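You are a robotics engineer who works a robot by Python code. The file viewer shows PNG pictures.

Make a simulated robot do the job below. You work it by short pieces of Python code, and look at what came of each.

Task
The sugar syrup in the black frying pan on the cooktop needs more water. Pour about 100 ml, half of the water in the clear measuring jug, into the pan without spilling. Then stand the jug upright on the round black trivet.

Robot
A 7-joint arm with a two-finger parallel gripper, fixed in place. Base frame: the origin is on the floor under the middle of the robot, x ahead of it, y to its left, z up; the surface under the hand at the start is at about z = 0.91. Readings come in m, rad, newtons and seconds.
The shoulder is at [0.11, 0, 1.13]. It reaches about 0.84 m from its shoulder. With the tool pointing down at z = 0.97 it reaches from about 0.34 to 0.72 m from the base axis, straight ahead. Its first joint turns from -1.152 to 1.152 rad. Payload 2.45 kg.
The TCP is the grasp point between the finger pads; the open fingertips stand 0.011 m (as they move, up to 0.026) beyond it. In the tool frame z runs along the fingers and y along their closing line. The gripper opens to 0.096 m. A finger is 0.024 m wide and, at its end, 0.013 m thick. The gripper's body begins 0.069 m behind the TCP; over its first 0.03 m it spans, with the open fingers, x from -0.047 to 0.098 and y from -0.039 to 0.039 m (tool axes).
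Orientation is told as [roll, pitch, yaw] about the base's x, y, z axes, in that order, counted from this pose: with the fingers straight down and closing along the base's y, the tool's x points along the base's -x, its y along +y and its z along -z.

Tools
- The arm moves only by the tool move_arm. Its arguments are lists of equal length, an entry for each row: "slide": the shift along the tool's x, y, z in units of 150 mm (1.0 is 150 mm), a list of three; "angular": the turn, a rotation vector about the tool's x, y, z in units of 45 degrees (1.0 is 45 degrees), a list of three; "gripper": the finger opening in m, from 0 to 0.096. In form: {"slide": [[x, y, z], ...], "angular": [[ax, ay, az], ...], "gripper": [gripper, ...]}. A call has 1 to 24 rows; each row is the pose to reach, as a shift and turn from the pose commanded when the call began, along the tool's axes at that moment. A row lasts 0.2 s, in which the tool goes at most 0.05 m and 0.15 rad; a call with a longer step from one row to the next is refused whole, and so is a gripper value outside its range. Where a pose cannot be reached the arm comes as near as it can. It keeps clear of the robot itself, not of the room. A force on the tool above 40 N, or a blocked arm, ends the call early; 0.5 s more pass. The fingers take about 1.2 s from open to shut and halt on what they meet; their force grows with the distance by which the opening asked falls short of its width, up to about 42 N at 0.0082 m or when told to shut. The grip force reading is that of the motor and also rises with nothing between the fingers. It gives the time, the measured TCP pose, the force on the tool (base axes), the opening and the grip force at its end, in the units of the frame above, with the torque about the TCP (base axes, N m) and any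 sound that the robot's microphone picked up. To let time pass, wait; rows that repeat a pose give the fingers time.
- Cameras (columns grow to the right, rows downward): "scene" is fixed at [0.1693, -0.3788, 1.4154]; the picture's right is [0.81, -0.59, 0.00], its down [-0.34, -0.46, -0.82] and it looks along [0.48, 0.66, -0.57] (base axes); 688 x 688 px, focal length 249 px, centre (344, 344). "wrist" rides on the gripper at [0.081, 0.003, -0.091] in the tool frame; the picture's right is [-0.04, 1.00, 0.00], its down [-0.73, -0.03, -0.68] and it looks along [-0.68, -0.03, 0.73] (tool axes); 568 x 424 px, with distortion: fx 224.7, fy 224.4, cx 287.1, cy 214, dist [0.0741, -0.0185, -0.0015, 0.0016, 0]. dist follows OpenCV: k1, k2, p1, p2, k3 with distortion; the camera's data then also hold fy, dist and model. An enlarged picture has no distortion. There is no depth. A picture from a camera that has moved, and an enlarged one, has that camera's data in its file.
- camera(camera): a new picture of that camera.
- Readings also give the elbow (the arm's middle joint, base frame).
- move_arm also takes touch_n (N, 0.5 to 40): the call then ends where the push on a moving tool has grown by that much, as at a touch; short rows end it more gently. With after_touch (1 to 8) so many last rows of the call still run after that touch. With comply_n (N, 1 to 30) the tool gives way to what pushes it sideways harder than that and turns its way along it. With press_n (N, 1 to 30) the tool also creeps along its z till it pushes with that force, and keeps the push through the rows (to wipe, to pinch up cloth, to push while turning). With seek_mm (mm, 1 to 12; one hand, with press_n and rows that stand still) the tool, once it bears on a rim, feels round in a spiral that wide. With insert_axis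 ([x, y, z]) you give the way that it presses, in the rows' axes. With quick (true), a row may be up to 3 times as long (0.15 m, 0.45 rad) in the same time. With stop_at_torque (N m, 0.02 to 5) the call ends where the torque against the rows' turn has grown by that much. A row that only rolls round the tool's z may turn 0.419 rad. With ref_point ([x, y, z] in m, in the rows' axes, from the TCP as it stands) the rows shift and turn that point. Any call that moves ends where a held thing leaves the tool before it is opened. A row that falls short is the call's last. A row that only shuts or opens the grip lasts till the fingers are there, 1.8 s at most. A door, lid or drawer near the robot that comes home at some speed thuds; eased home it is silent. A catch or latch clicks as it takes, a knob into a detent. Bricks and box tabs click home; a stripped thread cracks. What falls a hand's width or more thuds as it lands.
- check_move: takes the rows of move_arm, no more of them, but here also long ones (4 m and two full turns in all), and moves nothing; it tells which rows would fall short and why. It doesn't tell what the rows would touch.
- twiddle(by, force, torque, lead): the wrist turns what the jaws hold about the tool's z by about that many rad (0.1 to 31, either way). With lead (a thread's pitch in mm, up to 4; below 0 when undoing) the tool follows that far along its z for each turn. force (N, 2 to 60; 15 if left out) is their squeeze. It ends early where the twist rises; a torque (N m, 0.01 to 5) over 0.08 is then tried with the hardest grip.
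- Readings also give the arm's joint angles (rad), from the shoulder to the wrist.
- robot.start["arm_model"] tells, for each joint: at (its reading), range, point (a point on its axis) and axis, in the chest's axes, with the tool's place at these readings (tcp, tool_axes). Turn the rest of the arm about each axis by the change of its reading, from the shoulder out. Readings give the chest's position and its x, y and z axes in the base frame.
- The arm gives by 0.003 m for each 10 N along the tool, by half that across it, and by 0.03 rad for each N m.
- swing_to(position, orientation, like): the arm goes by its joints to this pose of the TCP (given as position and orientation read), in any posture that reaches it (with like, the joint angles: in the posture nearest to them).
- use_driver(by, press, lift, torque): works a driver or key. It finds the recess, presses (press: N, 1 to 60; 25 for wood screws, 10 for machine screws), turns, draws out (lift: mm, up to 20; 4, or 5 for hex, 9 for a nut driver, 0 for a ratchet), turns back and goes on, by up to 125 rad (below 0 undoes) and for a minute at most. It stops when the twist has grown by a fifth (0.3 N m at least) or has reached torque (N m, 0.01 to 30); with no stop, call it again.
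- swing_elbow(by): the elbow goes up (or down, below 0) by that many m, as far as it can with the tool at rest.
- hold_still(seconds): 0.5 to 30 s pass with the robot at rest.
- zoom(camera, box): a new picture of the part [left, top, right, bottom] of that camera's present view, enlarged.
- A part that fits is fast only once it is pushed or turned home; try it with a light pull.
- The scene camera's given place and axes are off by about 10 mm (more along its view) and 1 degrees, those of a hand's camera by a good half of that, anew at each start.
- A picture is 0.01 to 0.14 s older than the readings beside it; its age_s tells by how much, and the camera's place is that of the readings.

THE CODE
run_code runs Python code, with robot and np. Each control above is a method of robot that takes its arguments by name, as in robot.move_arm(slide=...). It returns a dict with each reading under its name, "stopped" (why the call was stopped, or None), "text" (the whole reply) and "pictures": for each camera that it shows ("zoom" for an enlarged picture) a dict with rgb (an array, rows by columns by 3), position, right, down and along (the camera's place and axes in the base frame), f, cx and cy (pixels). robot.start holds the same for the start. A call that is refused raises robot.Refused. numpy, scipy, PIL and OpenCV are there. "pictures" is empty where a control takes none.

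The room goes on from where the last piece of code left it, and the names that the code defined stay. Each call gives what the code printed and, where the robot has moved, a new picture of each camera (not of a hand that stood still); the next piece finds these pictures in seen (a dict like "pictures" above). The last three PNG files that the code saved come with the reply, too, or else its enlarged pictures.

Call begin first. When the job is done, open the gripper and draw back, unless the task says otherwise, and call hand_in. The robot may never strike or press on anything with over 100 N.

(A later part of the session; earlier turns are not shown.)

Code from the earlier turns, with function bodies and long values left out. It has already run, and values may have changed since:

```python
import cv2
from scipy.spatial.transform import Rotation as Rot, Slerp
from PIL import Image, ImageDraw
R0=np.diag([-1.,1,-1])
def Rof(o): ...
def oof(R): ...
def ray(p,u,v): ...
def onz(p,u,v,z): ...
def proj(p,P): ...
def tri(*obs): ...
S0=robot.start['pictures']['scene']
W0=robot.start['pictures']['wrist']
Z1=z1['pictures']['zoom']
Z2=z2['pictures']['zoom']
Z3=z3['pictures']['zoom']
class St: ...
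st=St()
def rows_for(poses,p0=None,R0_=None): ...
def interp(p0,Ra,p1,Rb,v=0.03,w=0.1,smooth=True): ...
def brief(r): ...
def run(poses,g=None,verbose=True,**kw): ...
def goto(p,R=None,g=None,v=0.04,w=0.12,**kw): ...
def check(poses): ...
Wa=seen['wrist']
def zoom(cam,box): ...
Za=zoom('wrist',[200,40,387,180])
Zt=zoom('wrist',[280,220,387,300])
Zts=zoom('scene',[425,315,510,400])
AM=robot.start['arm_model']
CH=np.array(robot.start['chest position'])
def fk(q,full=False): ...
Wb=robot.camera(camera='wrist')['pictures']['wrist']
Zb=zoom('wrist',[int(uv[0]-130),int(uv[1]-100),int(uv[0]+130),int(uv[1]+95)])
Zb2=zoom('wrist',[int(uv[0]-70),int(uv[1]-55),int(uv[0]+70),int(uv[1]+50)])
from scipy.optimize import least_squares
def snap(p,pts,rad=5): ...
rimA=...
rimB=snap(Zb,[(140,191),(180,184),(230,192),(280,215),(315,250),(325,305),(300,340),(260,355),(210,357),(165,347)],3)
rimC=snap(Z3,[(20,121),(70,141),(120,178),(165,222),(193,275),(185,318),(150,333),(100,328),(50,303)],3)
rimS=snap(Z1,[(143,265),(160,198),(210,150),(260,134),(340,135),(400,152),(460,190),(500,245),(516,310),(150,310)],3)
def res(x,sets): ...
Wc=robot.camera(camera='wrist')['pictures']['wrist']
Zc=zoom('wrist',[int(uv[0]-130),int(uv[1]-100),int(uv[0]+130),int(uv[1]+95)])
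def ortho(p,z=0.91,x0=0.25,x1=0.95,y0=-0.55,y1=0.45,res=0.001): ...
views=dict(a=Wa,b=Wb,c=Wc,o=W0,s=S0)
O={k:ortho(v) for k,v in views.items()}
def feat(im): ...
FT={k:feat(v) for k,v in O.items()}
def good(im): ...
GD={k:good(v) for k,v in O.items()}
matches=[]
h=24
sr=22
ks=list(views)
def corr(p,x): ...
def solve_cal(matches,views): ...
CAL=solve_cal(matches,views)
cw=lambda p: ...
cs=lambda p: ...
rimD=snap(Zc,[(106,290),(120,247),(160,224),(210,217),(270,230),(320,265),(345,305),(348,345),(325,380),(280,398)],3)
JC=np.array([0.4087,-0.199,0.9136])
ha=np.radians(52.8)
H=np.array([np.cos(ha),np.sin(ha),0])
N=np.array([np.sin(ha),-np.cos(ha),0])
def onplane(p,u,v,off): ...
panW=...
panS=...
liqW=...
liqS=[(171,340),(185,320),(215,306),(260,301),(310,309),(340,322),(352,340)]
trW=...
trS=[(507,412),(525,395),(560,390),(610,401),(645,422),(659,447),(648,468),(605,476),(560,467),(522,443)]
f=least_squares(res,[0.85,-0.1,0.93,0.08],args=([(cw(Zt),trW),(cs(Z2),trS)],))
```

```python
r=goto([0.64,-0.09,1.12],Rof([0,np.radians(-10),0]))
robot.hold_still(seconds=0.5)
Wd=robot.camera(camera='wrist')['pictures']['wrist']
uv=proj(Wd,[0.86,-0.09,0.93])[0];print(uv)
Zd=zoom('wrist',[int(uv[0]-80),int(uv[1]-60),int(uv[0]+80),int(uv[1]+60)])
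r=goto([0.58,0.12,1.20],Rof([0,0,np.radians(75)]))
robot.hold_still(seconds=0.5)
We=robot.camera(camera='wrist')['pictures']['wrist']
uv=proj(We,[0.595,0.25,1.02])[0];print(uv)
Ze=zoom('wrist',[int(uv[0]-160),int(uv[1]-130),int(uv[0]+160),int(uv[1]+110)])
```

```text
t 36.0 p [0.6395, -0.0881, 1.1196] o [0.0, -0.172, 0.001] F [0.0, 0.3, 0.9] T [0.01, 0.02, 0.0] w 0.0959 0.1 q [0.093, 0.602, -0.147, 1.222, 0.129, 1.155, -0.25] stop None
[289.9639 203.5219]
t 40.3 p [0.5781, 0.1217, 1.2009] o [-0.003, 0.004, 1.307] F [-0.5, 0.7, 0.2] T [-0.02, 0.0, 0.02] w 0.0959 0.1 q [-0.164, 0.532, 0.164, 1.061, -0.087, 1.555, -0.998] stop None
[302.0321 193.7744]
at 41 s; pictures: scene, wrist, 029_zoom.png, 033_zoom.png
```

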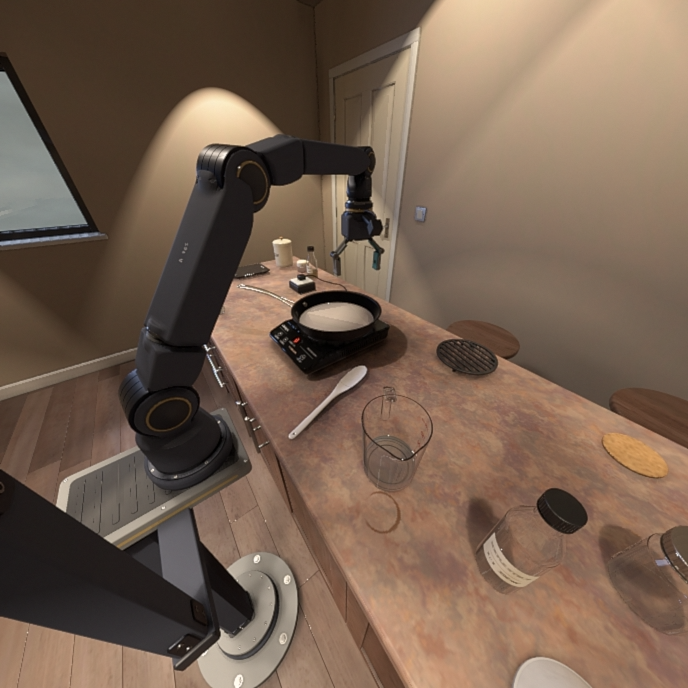

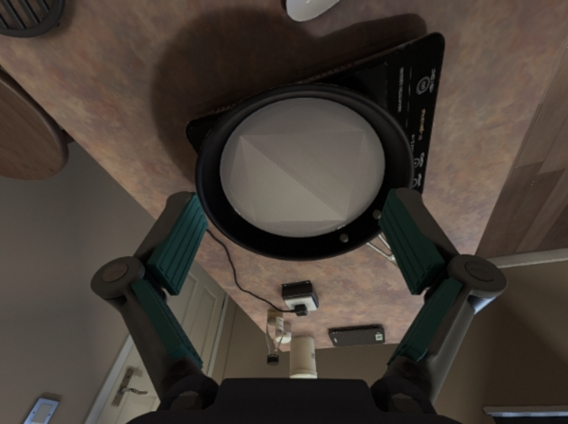

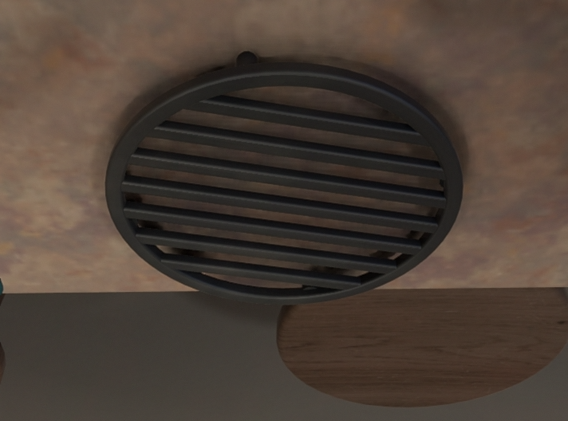

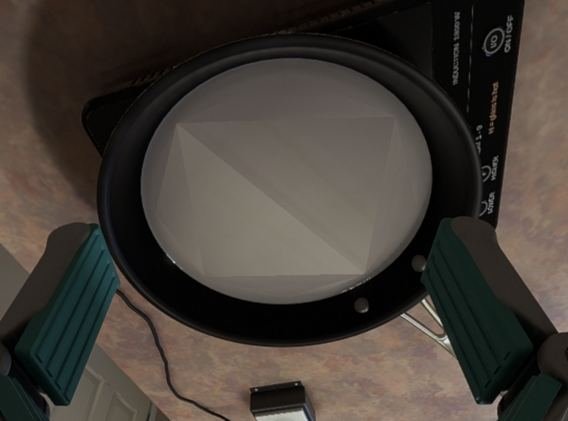

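```python
panE=[(98,200),(115,130),(170,70),(230,43),(290,34),(360,43),(430,83),(470,140),(480,195),(380,322),(320,343),(270,346),(200,332),(140,296)]
f=least_squares(res,[0.58,0.25,1.02,0.13],args=([(cw(W0),panW),(cs(Z2),panS),(cw(Ze),panE)],));print('pan',f.x,np.abs(f.fun).max());PAN=f.x
liqE=[(141,185),(160,120),(220,72),(290,58),(360,73),(415,120),(432,180),(410,245),(350,290),(280,304),(210,288),(160,243)]
f=least_squares(res,[0.58,0.25,1.0,0.1],args=([(cw(W0),liqW),(cs(Z2),liqS),(cw(Ze),liqE)],));print('liq',f.x,np.abs(f.fun).max())
trD=[(106,188),(125,135),(190,84),(285,62),(380,82),(440,130),(463,190),(440,247),(370,290),(285,304),(200,290),(130,245)]
f=least_squares(res,[0.85,-0.1,0.93,0.08],args=([(cw(Zt),trW),(cs(Z2),trS),(cw(Zd),trD)],));print('trivet',f.x,np.abs(f.fun).max());TRV=f.x
print('foot',tri((cw(Zt),252,108),(cs(Zts),234,460),(cw(Zd),247,55)))
RNG=np.array(AM['range'])
def ik(P,R,q0,it=150):
    q=np.array(q0,float)
    for i in range(it):
        p,Rc,pts,axs=fk(q,True)
        e=np.r_[P-p,0.3*Rot.from_matrix(R@Rc.T).as_rotvec()]
        if np.linalg.norm(e)<2e-4:break
        J=np.vstack([np.cross(axs,p-pts).T,0.3*axs.T])
        dq=J.T@np.linalg.solve(J@J.T+1e-4*np.eye(6),e)
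        dq*=min(1,0.2/np.abs(dq).max())
        q=np.clip(q+dq,RNG[:,0]+0.03,RNG[:,1]-0.03)
    return q,np.linalg.norm(e)
def Rjug(az,th):
    # jug axes: x = spout direction, z = up; th = tilt toward the spout
    return Rot.from_euler('z',az,degrees=True).as_matrix()@Rot.from_euler('y',th,degrees=True).as_matrix()
def Rgrip(al): return Rot.from_euler('y',-al,degrees=True).as_matrix()@R0
G=np.array([-0.088,0,0.115]);LIP=np.array([0.071,0,0.144])
qg=[-0.112,0.305,-0.524,1.58,0.161,1.3,1.6]
for al in (30,40,50,60):
    Rj=Rjug(-127.2,0);q,e=ik(JC+Rj@G,Rj@Rgrip(al),qg);print('al',al,'grasp',q,round(e,4))
    for az in (-30,-7,20):
        Rj=Rjug(az,0);q,e=ik(np.array([TRV[0],TRV[1],0.95])+Rj@G,Rj@Rgrip(al),[0.1,0.6,0,1.2,0,0.7,0]);print('   place',az,q,round(e,4))
    for az in (-120,-90,-60,-30,0,30,60):
        s=np.array([np.cos(np.radians(az)),np.sin(np.radians(az)),0]);out=[]
        for th in (60,70,85):
            Rj=Rjug(az,th);L=np.array([PAN[0],PAN[1],1.07])-0.04*s-0.03*np.array([0.88,0.47,0])
            P=L+Rj@(G-LIP);R=Rj@Rgrip(al);Wp=P-0.2166*R[:,2]
            q,e=ik(P,R,[-0.4,0.5,0,1,0,1.5,np.radians(-az+25)]);out.append((round(np.linalg.norm(Wp-CH),3),round(e,3),round(q[5],2)))
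        print('   pour',az,[tuple(map(float,o)) for o in out])
```

```text
pan [0.6005 0.2537 1.029  0.1513] 0.007675813705215806
liq [0.5997 0.2539 0.9879 0.128 ] 0.006233157907443415
trivet [ 0.8498 -0.0925  0.9353  0.0902] 0.004741026828025782
foot (array([ 0.7684, -0.1077,  0.9175]), [0.0038, 0.0029, 0.002])
al 30 grasp [-0.3499  0.5823 -0.5998  1.8048 -0.1738  1.0812  2.1134] 0.0
   place -30 [-0.119   0.9371 -0.2562  0.8989 -0.0692  0.8645  0.5693] 0.0002
   place -7 [ 0.1224  0.8399 -0.0042  1.0632  0.0065  0.7149 -0.0062] 0.0
   place 20 [ 0.3883  0.9777  0.28    0.8231  0.0844  0.9279 -0.6652] 0.0001
   pour -120 [(0.608, 0.0, 1.22), (0.564, 0.0, 0.9), (0.497, 0.0, 0.59)]
   pour -90 [(0.596, 0.0, 1.32), (0.57, 0.0, 1.19), (0.534, 0.0, 1.1)]
   pour -60 [(0.579, 0.0, 1.5), (0.578, 0.0, 1.54), (0.579, 0.0, 1.62)]
   pour -30 [(0.563, 0.0, 1.72), (0.586, 0.0, 1.89), (0.62, 0.092, 1.98)]
   pour 0 [(0.551, 0.0, 1.9), (0.592, 0.072, 1.98), (0.647, 0.249, 1.94)]
   pour 30 [(0.547, 0.0, 1.96), (0.593, 0.152, 1.98), (0.655, 0.313, 1.92)]
   pour 60 [(0.553, 0.0, 1.87), (0.591, 0.049, 1.98), (0.643, 0.229, 1.95)]
al 40 grasp [-0.4014  0.6748 -0.61    1.7469 -0.2594  1.1802  2.1988] 0.0
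   place -30 [-0.2425  0.8718 -0.3927  1.1361 -0.1344  0.578   0.6884] 0.0
   place -7 [ 0.1238  0.7564 -0.0015  1.2965  0.0068  0.3906 -0.0079] 0.0
   place 20 [ 0.5188  0.9111  0.4246  1.0687  0.1533  0.6499 -0.7907] 0.0001
   pour -120 [(0.641, 0.017, 1.54), (0.597, 0.0, 1.2), (0.528, 0.0, 0.78)]
   pour -90 [(0.619, 0.0, 1.61), (0.593, 0.0, 1.36), (0.554, 0.0, 1.18)]
   pour -60 [(0.588, 0.0, 1.56), (0.587, 0.0, 1.58), (0.586, 0.0, 1.64)]
   pour -30 [(0.556, 0.0, 1.64), (0.581, 0.0, 1.82), (0.616, 0.049, 1.98)]
   pour 0 [(0.533, 0.0, 1.73), (0.577, 0.009, 1.98), (0.637, 0.214, 1.97)]
   pour 30 [(0.525, 0.0, 1.77), (0.575, 0.039, 1.98), (0.643, 0.262, 1.95)]
   pour 60 [(0.536, 0.0, 1.72), (0.577, 0.001, 1.98), (0.634, 0.199, 1.98)]
al 50 grasp [-0.4411  0.7751 -0.6197  1.6889 -0.3281  1.281   2.2587] 0.0
   place -30 [-0.4163  0.8864 -0.6175  1.3071 -0.1595  0.3239  0.8312] 0.0
   place -7 [ 0.1269  0.716   0.0032  1.4723  0.0059  0.0807 -0.0092] 0.0001
   place 20 [ 0.6918  0.9292  0.6506  1.239   0.1846  0.4128 -0.9412] 0.0001
   pour -120 [(0.675, 0.046, 1.66), (0.63, 0.008, 1.58), (0.56, 0.0, 1.02)]
   pour -90 [(0.642, 0.018, 1.76), (0.615, 0.0, 1.6), (0.574, 0.0, 1.31)]
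   pour -60 [(0.597, 0.0, 1.63), (0.594, 0.0, 1.63), (0.593, 0.0, 1.67)]
   pour -30 [(0.549, 0.0, 1.56), (0.573, 0.0, 1.73), (0.611, 0.016, 1.98)]
   pour 0 [(0.512, 0.0, 1.56), (0.558, 0.0, 1.83), (0.623, 0.151, 1.98)]
   pour 30 [(0.5, 0.0, 1.57), (0.553, 0.0, 1.87), (0.627, 0.214, 1.98)]
   pour 60 [(0.517, 0.0, 1.56), (0.56, 0.0, 1.82), (0.621, 0.173, 1.98)]
al 60 grasp [-0.4691  0.8795 -0.6273  1.6318 -0.3884  1.3819  2.3011] 0.0
   place -30 [-0.6088  1.0003 -0.8975  1.4297 -0.0469  0.1019  0.9137] 0.0
   place -7 [ 0.13    0.7134  0.0073  1.6017  0.0013 -0.2207 -0.0068] 0.0
   place 20 [ 0.8802  1.0485  0.9349  1.3595  0.0943  0.2103 -1.048 ] 0.0001
   pour -120 [(0.707, 0.075, 1.79), (0.663, 0.037, 1.71), (0.593, 0.0, 1.3)]
   pour -90 [(0.665, 0.038, 1.84), (0.638, 0.014, 1.8), (0.595, 0.0, 1.47)]
   pour -60 [(0.605, 0.0, 1.71), (0.602, 0.0, 1.69), (0.599, 0.0, 1.7)]
   pour -30 [(0.539, 0.0, 1.48), (0.565, 0.0, 1.64), (0.603, 0.0, 1.94)]
   pour 0 [(0.488, 0.0, 1.39), (0.537, 0.0, 1.65), (0.606, 0.055, 1.98)]
   pour 30 [(0.471, 0.0, 1.37), (0.528, 0.0, 1.66), (0.607, 0.092, 1.98)]
   pour 60 [(0.495, 0.0, 1.4), (0.541, 0.0, 1.65), (0.605, 0.043, 1.98)]
at 41 s; pictures: none, as the robot has not moved
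```

```python
def toolpt(p,u,v,y,pose):
    o,d=ray(p,u,v);P,R=pose;o=R.T@(o-P);d=R.T@d;return o+d*(y-o[1])/d[1]
pose=(np.array(st.last['position']),Rof(st.last['orientation']))
for uv in [(195,192),(207,222),(147,262),(178,295)]: print(toolpt(cw(We),*uv,-0.048,pose))
for uv in [(391,189),(379,221),(444,262),(413,294)]: print(toolpt(cw(We),*uv,0.048,pose))
AZ0=-127.2;AL=30
Rg=Rjug(AZ0,0)@Rgrip(AL);Pg=JC+0.097*H;Pg[2]=1.02
goto([0.52,-0.03,1.22],Rof([0,0,np.radians(-30)]))
goto(Pg-0.15*Rg[:,2],Rg)
goto(Pg-0.075*Rg[:,2],Rg,g=0.06)
r=robot.hold_still(seconds=10);print(r['text'])
Wf=robot.camera(camera='wrist')['pictures']['wrist']
Zf=zoom('wrist',[167,60,407,240])
```

```text
[ 0.0159 -0.048   0.0023]
[-0.0055 -0.048   0.0028]
[ 0.0218 -0.048  -0.0422]
[-0.0047 -0.048  -0.0401]
[0.0143 0.048  0.005 ]
[-0.008   0.048   0.0049]
[ 0.0196  0.048  -0.0412]
[-0.0058  0.048  -0.0392]
t 45.9 p [0.5184, -0.028, 1.2187] o [0.004, 0.001, -0.522] F [1.4, -0.2, 0.2] T [0.0, 0.01, 0.02] w 0.0959 0.0 q [-0.082, 0.267, -0.197, 1.393, 0.054, 1.484, 0.41] stop None
t 50.7 p [0.5123, -0.0587, 1.1497] o [-0.002, -0.522, -2.221] F [1.0, 0.1, 0.1] T [-0.02, 0.0, 0.04] w 0.0959 0.1 q [-0.379, 0.529, -0.49, 1.391, -0.194, 1.566, 2.162] stop None
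t 51.8 p [0.4893, -0.0915, 1.0853] o [-0.002, -0.522, -2.221] F [-0.3, -0.2, 0.1] T [-0.01, 0.01, 0.03] w 0.0593 0.1 q [-0.351, 0.531, -0.504, 1.623, -0.206, 1.323, 2.173] stop None
time: 61.8
position: [0.4895, -0.0912, 1.0857]
orientation: [-0.002, -0.522, -2.221]
wrist_force: [0.1, 0.1, 0.0]
mean force: [-0.01, 0.03, 0.0]
torque: [0.02, 0.0, 0.02]
gripper_width: 0.06
grasp_force: 0.0
joint angles: [-0.351, 0.529, -0.503, 1.623, -0.206, 1.325, 2.173]
elbow: [0.2878, 0.0481, 1.3943]
chest position: [0.1102, -0.0003, 1.1289]
chest axes: [[1.0, 0.0, 0.0], [0.0, 1.0, 0.0], [0.0, 0.0, 1.0]]
at 62 s; pictures: scene, wrist, 040_zoom.png
```

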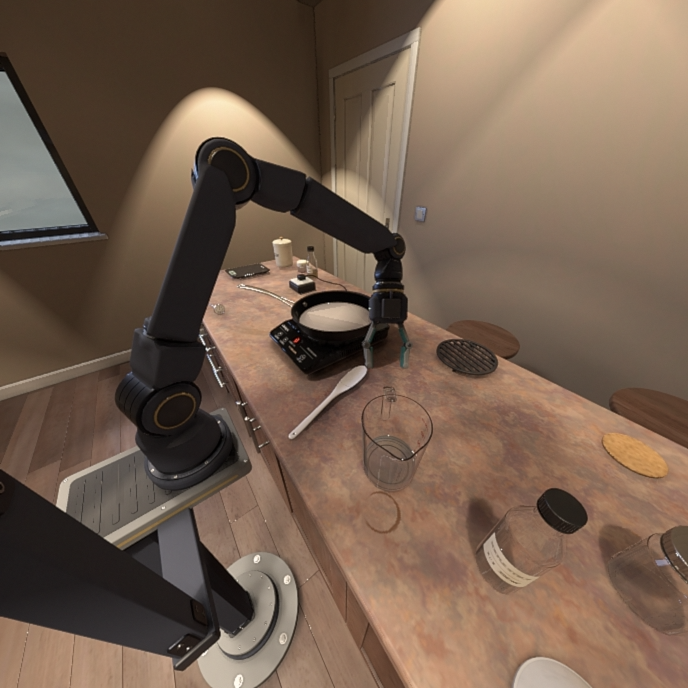

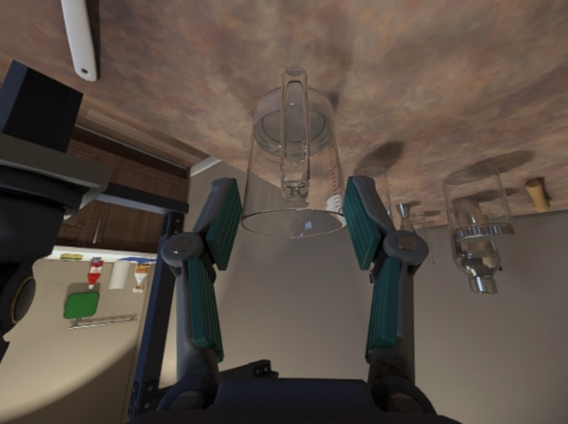

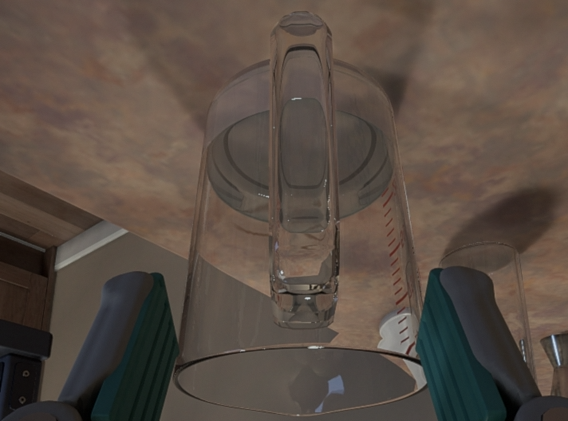

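```python
views=dict(a=Wa,b=Wb,c=Wc,o=W0,d=Wd,e=We,f=Wf,s=S0)
def getmatches(views,CAL):
    cv_={k:(corr(v,CAL[6:12]) if k=='s' else corr(v,CAL[:6])) for k,v in views.items()}
    O={k:ortho(v,z=CAL[12]) for k,v in cv_.items()};FT={k:feat(v) for k,v in O.items()};GD={k:good(v) for k,v in O.items()}
    out=[];h=20;sr=14;ks=list(views)
    def back(k,P):
        c=(P-cv_[k]['position'])@np.stack([cv_[k]['right'],cv_[k]['down'],cv_[k]['along']],1)
        return views[k]['position']+c@np.stack([views[k]['right'],views[k]['down'],views[k]['along']],0)
    for ia,a in enumerate(ks):
      for b in ks[ia+1:]:
        ds=[]
        for i in range(40,660,25):
          for j in range(60,940,25):
            if GD[a][i-h:i+h,j-h:j+h].mean()<0.99 or GD[b][i-h:i+h,j-h:j+h].mean()<0.99: continue
            m=cv2.matchTemplate(FT[b][i-h-sr:i+h+sr,j-h-sr:j+h+sr],FT[a][i-h:i+h,j-h:j+h],cv2.TM_CCOEFF_NORMED)
            _,mx,_,(dj,di)=cv2.minMaxLoc(m)
            if mx<0.75 or not(0<di<2*sr and 0<dj<2*sr): continue
            fi=0.5*(m[di-1,dj]-m[di+1,dj])/(m[di-1,dj]-2*m[di,dj]+m[di+1,dj]);fj=0.5*(m[di,dj-1]-m[di,dj+1])/(m[di,dj-1]-2*m[di,dj]+m[di,dj+1])
            Pa=np.array([0.25+i*.001,-0.55+j*.001,CAL[12]]);Pb=Pa+np.array([di+fi-sr,dj+fj-sr,0])*.001
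            out.append((a,b,back(a,Pa),back(b,Pb)));ds.append(Pb-Pa)
        if len(ds)>5: print(a,b,len(ds),np.median(ds,0)[:2],end=' | ')
    print();return out
m2=getmatches(views,CAL)
CAL2=solve_cal(m2,views)
CAL1=CAL;CAL=CAL2
for uv in [(195,192),(207,222),(147,262),(178,295)]: print(toolpt(cw(We),*uv,-0.048,pose))
for uv in [(391,189),(379,221),(444,262),(413,294)]: print(toolpt(cw(We),*uv,0.048,pose))
f=least_squares(res,[0.405,-0.205,1.06,0.06],args=([(cw(Za),rimA),(cw(Zb),rimB),(cw(Zc),rimD),(cw(Zf),[(176,375),(230,354),(310,347),(390,356),(424,380),(210,397),(390,402)])],));print(f.x,np.abs(f.fun).max())
print('tip',tri((cw(Za),417,264),(cw(Zb2),348,113),(cw(Zc),351,85),(cw(Zf),302,15)))
print('root',tri((cw(Za),392,330),(cw(Zc),290,230),(cw(Zf),303,325)))
```

```text
a b 149 [-0.0014  0.0009] | a c 140 [-0.0003 -0.0003] | a o 157 [-0.0007 -0.0005] | a d 111 [-0.0048 -0.0036] | a e 6 [-0.0027 -0.0061] | a f 39 [0.0024 0.0081] | a s 221 [-0.0005 -0.0001] | b c 121 [ 0.0011 -0.0015] | b o 179 [ 0.0003 -0.0009] | b d 106 [-0.0036 -0.0041] | b e 13 [-0.0006 -0.0076] | b f 25 [0.0057 0.0024] | b s 213 [ 0.0009 -0.0009] | c o 121 [-0.0002 -0.0001] | c d 64 [-0.004  -0.0033] | c f 87 [0.0026 0.0084] | c s 160 [-0.0002  0.0003] | o d 111 [-0.0032 -0.0032] | o e 26 [-0.0001 -0.0026] | o f 34 [0.002  0.0077] | o s 207 [0.0002 0.0003] | d e 14 [ 0.0042 -0.0011] | d s 140 [0.0041 0.0034] | e s 52 [0.0002 0.003 ] | f s 58 [-0.0036 -0.0065] | 
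[-0.0027 -0.0107  0.0095 -0.0094  0.0028 -0.0195 -0.0054  0.0028  0.0214 -0.0058  0.01    0.0053  0.9054] 0.7608237498968329 2.636821089863517
[ 0.0127 -0.048   0.0146]
[-0.0089 -0.048   0.0148]
[ 0.0185 -0.048  -0.031 ]
[-0.0084 -0.048  -0.0289]
[0.0136 0.048  0.0131]
[-0.0083  0.048   0.0133]
[ 0.019   0.048  -0.0322]
[-0.0061  0.048  -0.03  ]
[ 0.4094 -0.1983  1.05    0.0588] 0.006636043269668546
tip (array([ 0.4651, -0.1234,  0.9312]), [0.0004, 0.0044, 0.0014, 0.0037])
root (array([ 0.4451, -0.1522,  1.0413]), [0.0007, 0.0006, 0.0007])
at 62 s; pictures: none, as the robot has not moved
```

```python
CAL=0.65*CAL2+0.35*CAL1
JC=np.array([0.409,-0.1986,0.908]);Pg=JC+0.097*H;Pg[2]=1.017
Zlev=zoom('wrist',[240,70,360,160])
r=goto(Pg,Rg,touch_n=4)
Zg=zoom('wrist',[167,10,407,260])
Zgs=zoom('scene',[335,350,465,500])
```

```text
t 65.2 p [0.4686, -0.1211, 1.0172] o [-0.002, -0.522, -2.221] F [0.2, -0.2, 0.5] T [0.0, 0.01, -0.01] w 0.06 0.1 q [-0.298, 0.6, -0.51, 1.789, -0.202, 1.079, 2.171] stop None
at 65 s; pictures: scene, wrist, 042_zoom.png, 044_zoom.png, 045_zoom.png
```

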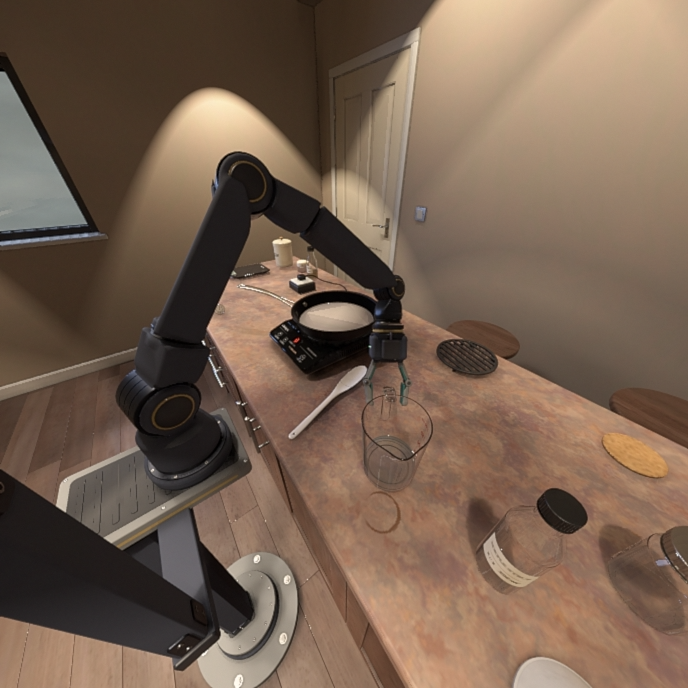

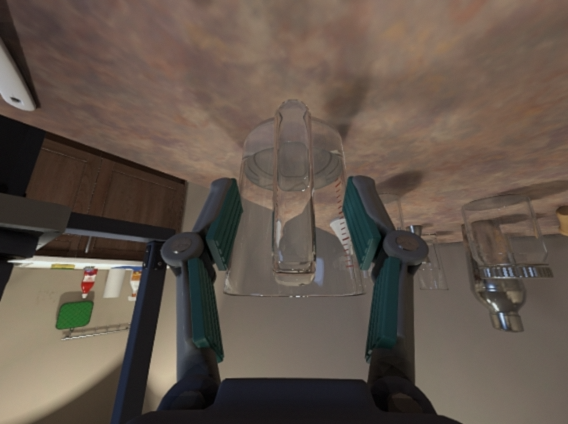

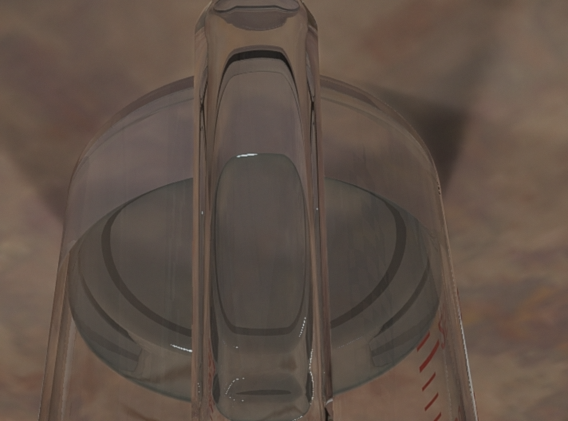

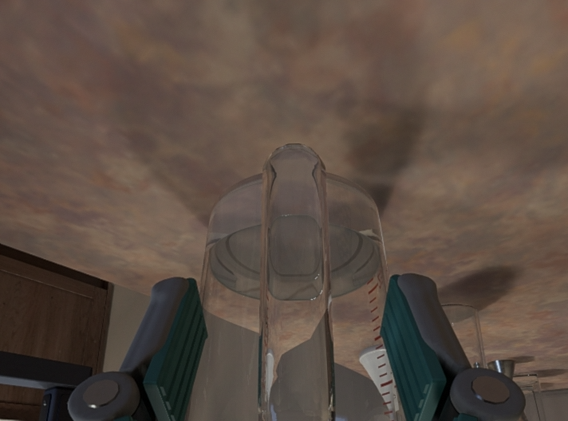

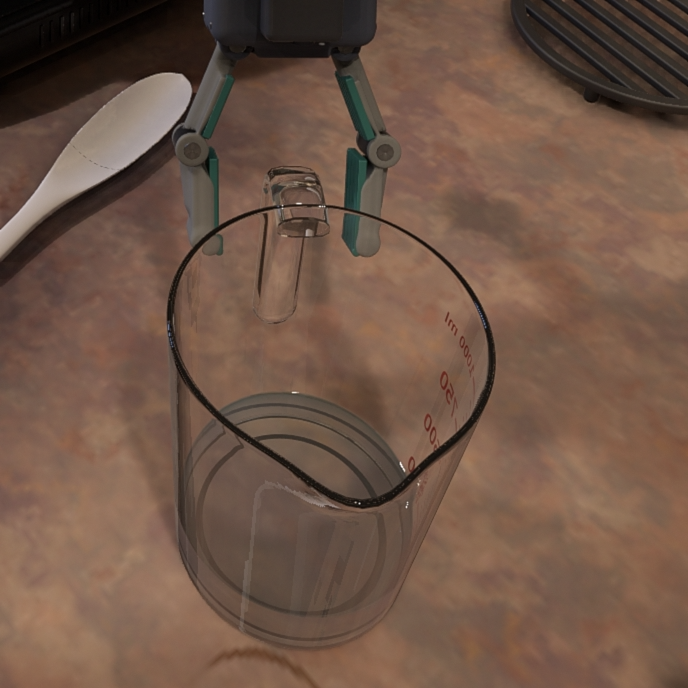

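```python
def mforce(s=10):
    r=robot.hold_still(seconds=s);st.last=r
    return np.array(r['mean force'])
def grip(seq):
    n=len(seq);r=robot.move_arm(slide=[[0,0,0]]*n,angular=[[0,0,0]]*n,gripper=list(seq));st.g=seq[-1];st.last=r;brief(r);return r
print('zero',mforce(20))
grip([0.045,0.035,0.028,0.024,0.020,0.016])
grip([0.01,0.0,0.0,0.0])
print(mforce(3));brief(st.last)
Wg=robot.camera(camera='wrist')['pictures']['wrist']
Zg=zoom('wrist',[167,80,407,320])
Zgs=zoom('scene',[335,350,465,500])
```

```text
zero [0.   0.06 0.  ]
t 87.5 p [0.4686, -0.1211, 1.0172] o [-0.002, -0.522, -2.221] F [-0.4, -0.1, -0.1] T [-0.01, -0.04, 0.02] w 0.0223 24.6 q [-0.298, 0.6, -0.51, 1.789, -0.202, 1.077, 2.171] stop None
t 88.5 p [0.4686, -0.1211, 1.0172] o [-0.002, -0.522, -2.221] F [0.6, -0.4, -0.4] T [0.02, 0.0, -0.04] w 0.0223 41.0 q [-0.298, 0.6, -0.51, 1.789, -0.202, 1.077, 2.171] stop None
[ 0.13  0.08 -0.09]
t 91.5 p [0.4686, -0.1211, 1.0172] o [-0.002, -0.522, -2.221] F [-0.7, -0.8, 0.8] T [0.0, -0.01, 0.0] w 0.0223 41.2 q [-0.298, 0.6, -0.51, 1.789, -0.202, 1.077, 2.171] stop None
at 92 s; pictures: scene, wrist, 052_zoom.png, 053_zoom.png
```

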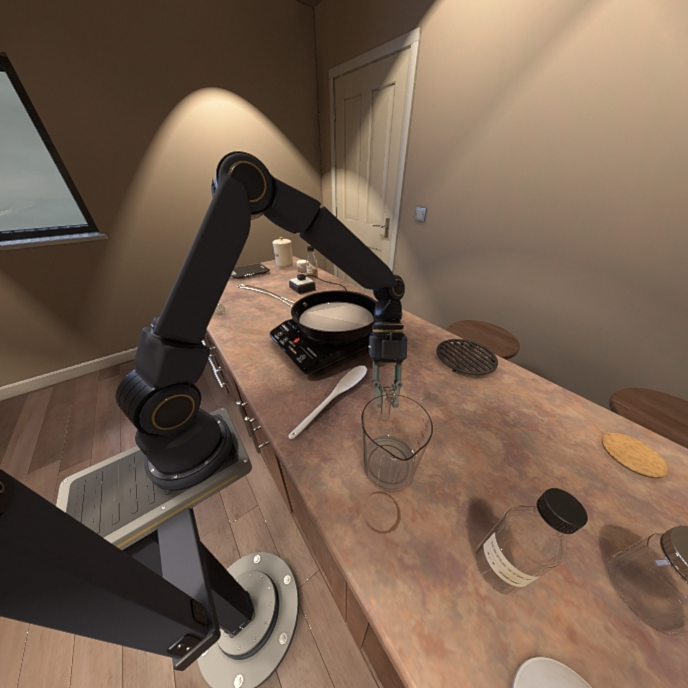

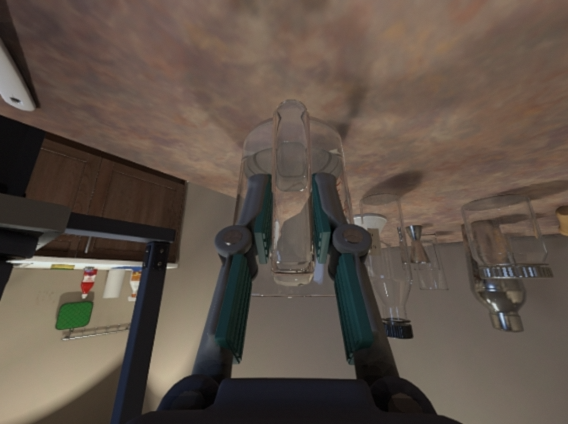

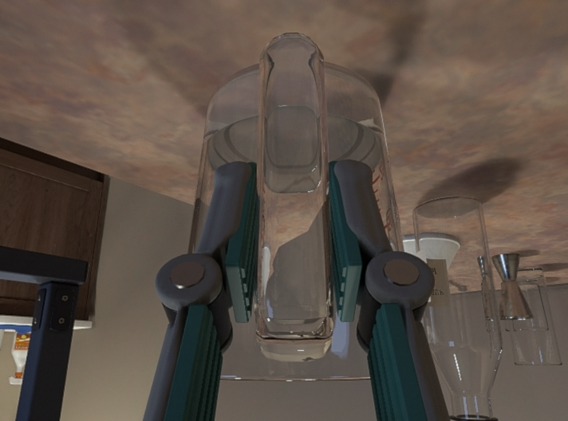

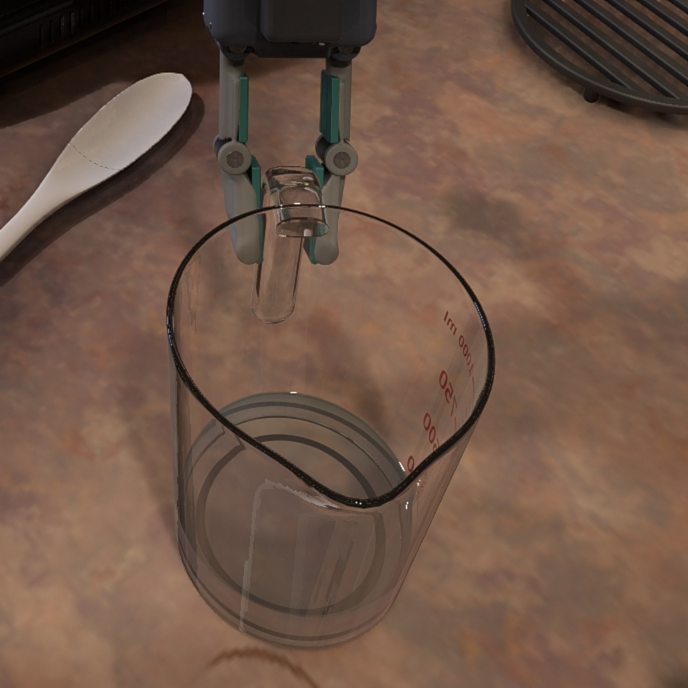

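```python
Zg0=Zg;Zgs0=Zgs
goto(Pg+[0,0,0.02],Rg,v=0.004)
Zg1=zoom('wrist',[167,80,407,320])
print(mforce(20));brief(st.last)
Zg2=zoom('wrist',[167,80,407,320])
Zgs=zoom('scene',[335,350,465,500])
```

```text
t 93.4 p [0.4676, -0.1211, 1.0363] o [-0.002, -0.522, -2.221] F [0.1, -1.1, -2.7] T [0.12, -0.07, -0.01] w 0.0223 41.2 q [-0.309, 0.56, -0.52, 1.775, -0.211, 1.126, 2.161] stop None
[-0.11 -0.13 -1.75]
t 113.4 p [0.4676, -0.121, 1.0364] o [-0.002, -0.526, -2.221] F [-0.1, -0.3, -0.7] T [-0.03, 0.0, -0.04] w 0.0223 41.3 q [-0.311, 0.562, -0.52, 1.775, -0.213, 1.129, 2.162] stop None
at 113 s; pictures: scene, wrist, 056_zoom.png, 058_zoom.png, 059_zoom.png
```

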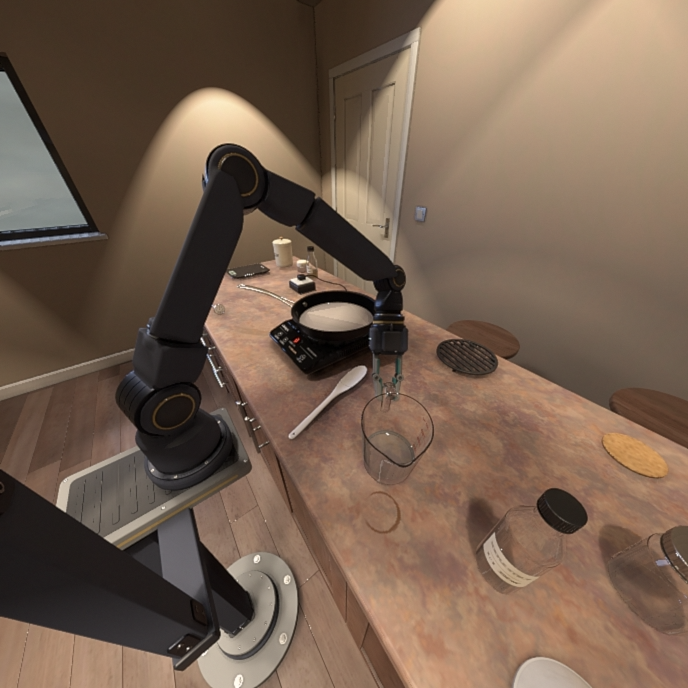

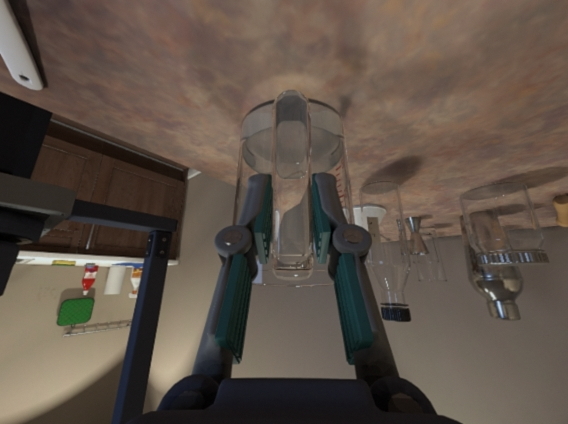

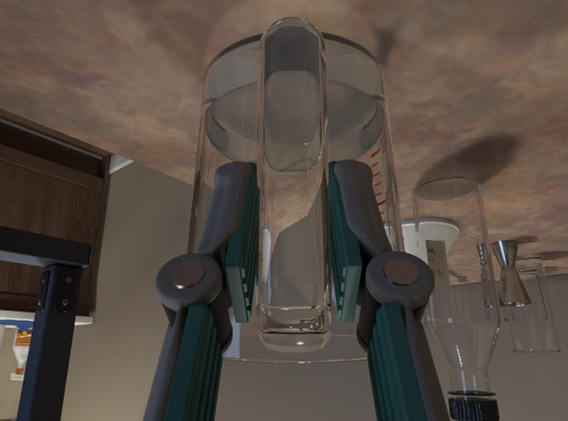

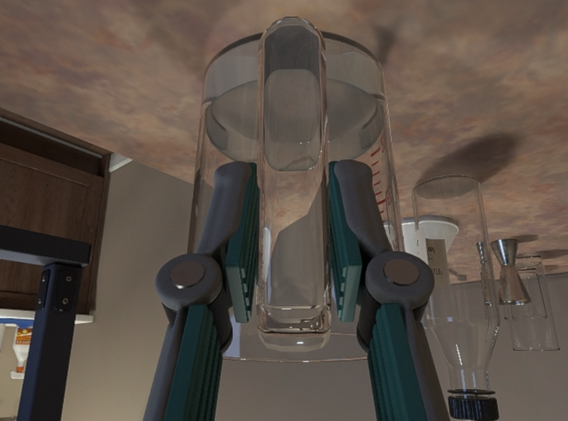

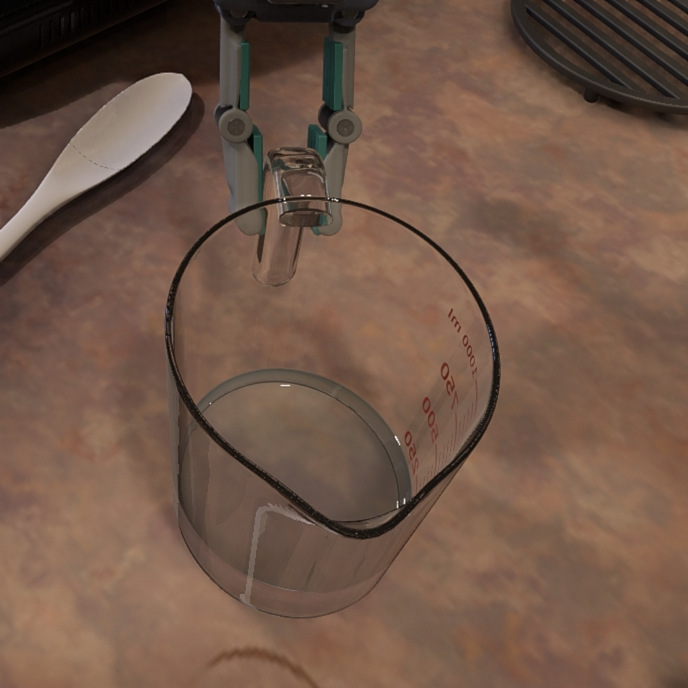

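```python
r=goto(Pg+[0,0,0.004],Rg,v=0.002)
r=goto(Pg+[0,0,0.0005],Rg,v=0.001)
print(mforce(3));brief(st.last)
Zg3=zoom('wrist',[167,80,407,320])
def Rside(beta,side=1):
    # tool axes in the jug frame (x spout, y left, z up); closing line along the spout axis
    b=np.radians(beta);z=np.array([0,side*np.cos(b),-np.sin(b)]);x=np.array([0,-side*np.sin(b),-np.cos(b)]);return np.stack([x,np.cross(z,x),z],1)
G2=np.array([-0.097,0,0.087])
for side in (1,-1):
  for be in (30,40,45,55):
    Rj=Rjug(AZ0,0);R=Rj@Rside(be,side);P=JC+Rj@G2
    q0=[0,0.1,-0.2,2.2,0,0.2,0.3] if side==1 else [0.3,0.8,0,1.3,0,1.6,-2.2]
    q,e=ik(P,R,q0);q2,e2=ik(P-0.06*R[:,2],R,q);print(side,be,'grasp',q,round(e,4),'pre',round(e2,4),round(q2[3],2))
    if side==1:
      for az in (-90,-70,-50):
        Rj=Rjug(az,0);R=Rj@Rside(be,side);P=np.array([TRV[0],TRV[1],0.945])+Rj@G2;q,e=ik(P,R,[0.1,0.6,0,1.2,0,0.5,0]);print('   place',az,q,round(e,4),round(np.linalg.norm(P-0.2166*R[:,2]-CH),3))
```

```text
t 116.1 p [0.4662, -0.1192, 1.0223] o [-0.002, -0.529, -2.221] F [0.7, 0.9, 0.1] T [-0.14, 0.06, 0.02] w 0.0223 41.3 q [-0.309, 0.593, -0.517, 1.785, -0.206, 1.093, 2.175] stop None
t 117.6 p [0.4676, -0.1185, 1.0185] o [-0.002, -0.529, -2.221] F [-0.1, 0.0, -0.2] T [-0.1, 0.09, 0.02] w 0.0223 40.8 q [-0.309, 0.599, -0.515, 1.791, -0.204, 1.082, 2.176] stop None
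[0.7  0.79 0.28]
t 120.6 p [0.4675, -0.1186, 1.0184] o [-0.002, -0.529, -2.219] F [0.1, 0.8, -0.5] T [-0.07, 0.02, 0.02] w 0.0223 40.5 q [-0.307, 0.599, -0.515, 1.792, -0.204, 1.082, 2.176] stop None
1 30 grasp [-0.9059  0.8265 -1.0273  2.5356  0.1858 -0.7428  0.7988] 0.0614 pre 0.154 2.54
   place -90 [-0.0188  1.0044 -0.0192  1.14   -0.0164 -0.0499  0.0345] 0.0 0.552
   place -70 [ 0.5248  1.0874  0.7643  1.258  -0.1134  0.0504 -0.6683] 0.0 0.534
   place -50 [ 0.723   1.2521  1.0493  1.1457 -0.0456  0.4597 -1.1801] 0.0 0.551
1 40 grasp [-0.8728  0.6749 -1.0884  2.5356 -0.0547 -0.5119  0.8236] 0.0268 pre 0.0945 2.54
   place -90 [-0.0081  1.035   0.0009  0.9642 -0.0264  0.2698  0.0302] 0.0 0.575
   place -70 [ 0.365   1.0177  0.5272  1.119   0.0187  0.2964 -0.6165] 0.0 0.555
   place -50 [ 0.5745  1.1285  0.8015  1.0418  0.0403  0.6013 -1.0826] 0.0001 0.566
1 45 grasp [-0.8351  0.5956 -1.0835  2.5356 -0.1734 -0.3893  0.8511] 0.0026 pre 0.1316 2.54
   place -90 [-0.0052  1.0734  0.008   0.8378 -0.0262  0.4452  0.0249] 0.0 0.589
   place -70 [ 0.292   1.0168  0.427   1.0244  0.0294  0.4364 -0.5627] 0.0 0.568
   place -50 [ 0.4958  1.0999  0.6911  0.9694  0.0467  0.6911 -1.0214] 0.0 0.575
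1 55 grasp [-0.6441  0.4206 -0.921   2.4407 -0.3845 -0.1252  0.906 ] 0.0001 pre 0.0038 2.5
   place -90 [-0.0055  1.2782  0.0146  0.3383 -0.0215  0.9142  0.013 ] 0.0001 0.621
   place -70 [ 0.175   1.085   0.2863  0.7573  0.0078  0.7569 -0.4647] 0.0 0.597
   place -50 [ 0.3439  1.1071  0.5071  0.7689  0.0181  0.9098 -0.9024] 0.0 0.596
-1 30 grasp [ 0.5384  1.1043  0.2121  1.0906  0.0881  1.9711 -2.8393] 0.0 pre 0.1979 0.22
-1 40 grasp [ 0.5366  0.9779  0.2017  1.2382  0.0641  1.7796 -2.8549] 0.0 pre 0.0198 0.89
-1 45 grasp [ 0.5342  0.9154  0.1969  1.313   0.0539  1.6819 -2.8589] 0.0 pre 0.0 1.01
-1 55 grasp [ 0.5263  0.7929  0.1874  1.4635  0.0348  1.4829 -2.8597] 0.0 pre 0.0001 1.23
at 121 s; pictures: scene, wrist, 064_zoom.png
```

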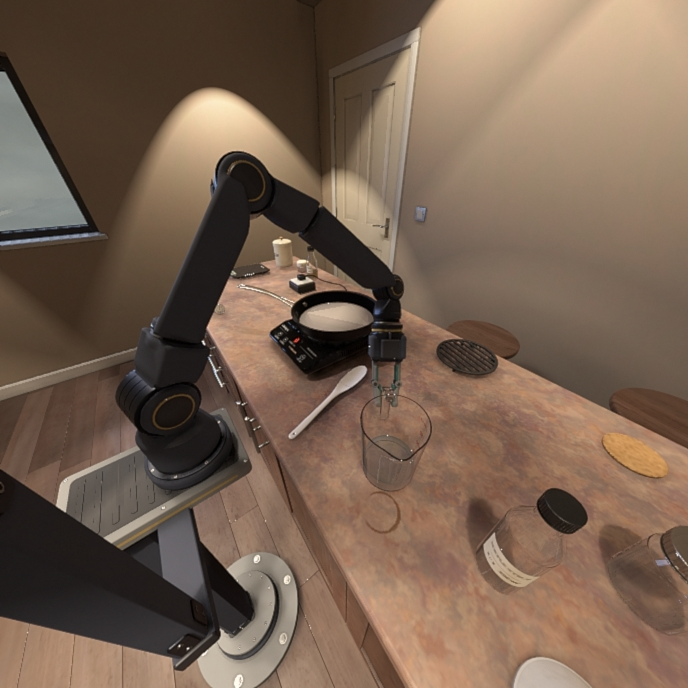

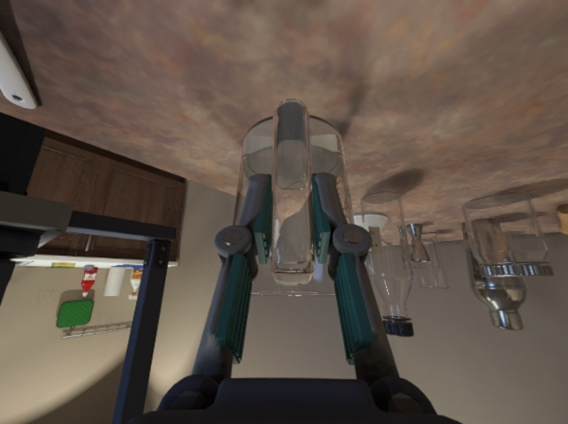

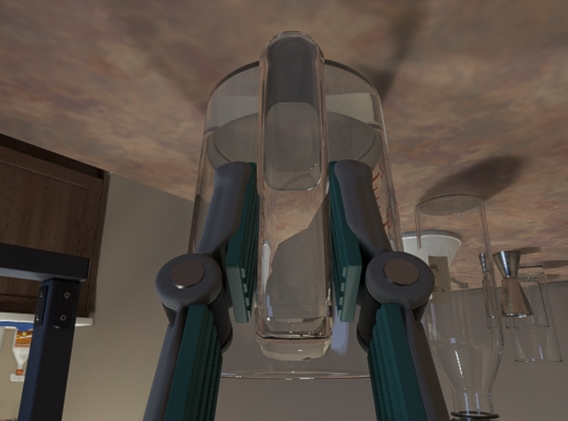

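```python
r=goto(Pg+0.002*H+[0,0,-0.0005],Rg,v=0.001)
grip([0.016,0.019,0.022,0.026,0.03,0.04,0.055,0.055])
r=goto(Pg-0.075*Rg[:,2],Rg,v=0.02)
robot.hold_still(seconds=1)
Zf2=zoom('wrist',[167,60,407,240])
Z1b=zoom('scene',[335,370,465,500])
```

```text
t 121.5 p [0.467, -0.1187, 1.0174] o [-0.004, -0.531, -2.219] F [-1.1, -0.8, 1.4] T [-0.15, 0.11, 0.04] w 0.0223 41.2 q [-0.309, 0.604, -0.513, 1.789, -0.204, 1.082, 2.178] stop None
t 124.7 p [0.4671, -0.1185, 1.0178] o [-0.004, -0.531, -2.219] F [-0.4, 0.5, -0.4] T [-0.03, 0.03, -0.02] w 0.0549 0.0 q [-0.309, 0.602, -0.513, 1.789, -0.204, 1.084, 2.176] stop None
t 126.3 p [0.4888, -0.0901, 1.0828] o [-0.003, -0.52, -2.219] F [-0.1, 0.2, 0.4] T [0.0, -0.01, -0.01] w 0.0549 0.1 q [-0.36, 0.539, -0.515, 1.628, -0.195, 1.312, 2.169] stop None
at 127 s; pictures: scene, wrist, 070_zoom.png, 071_zoom.png
```

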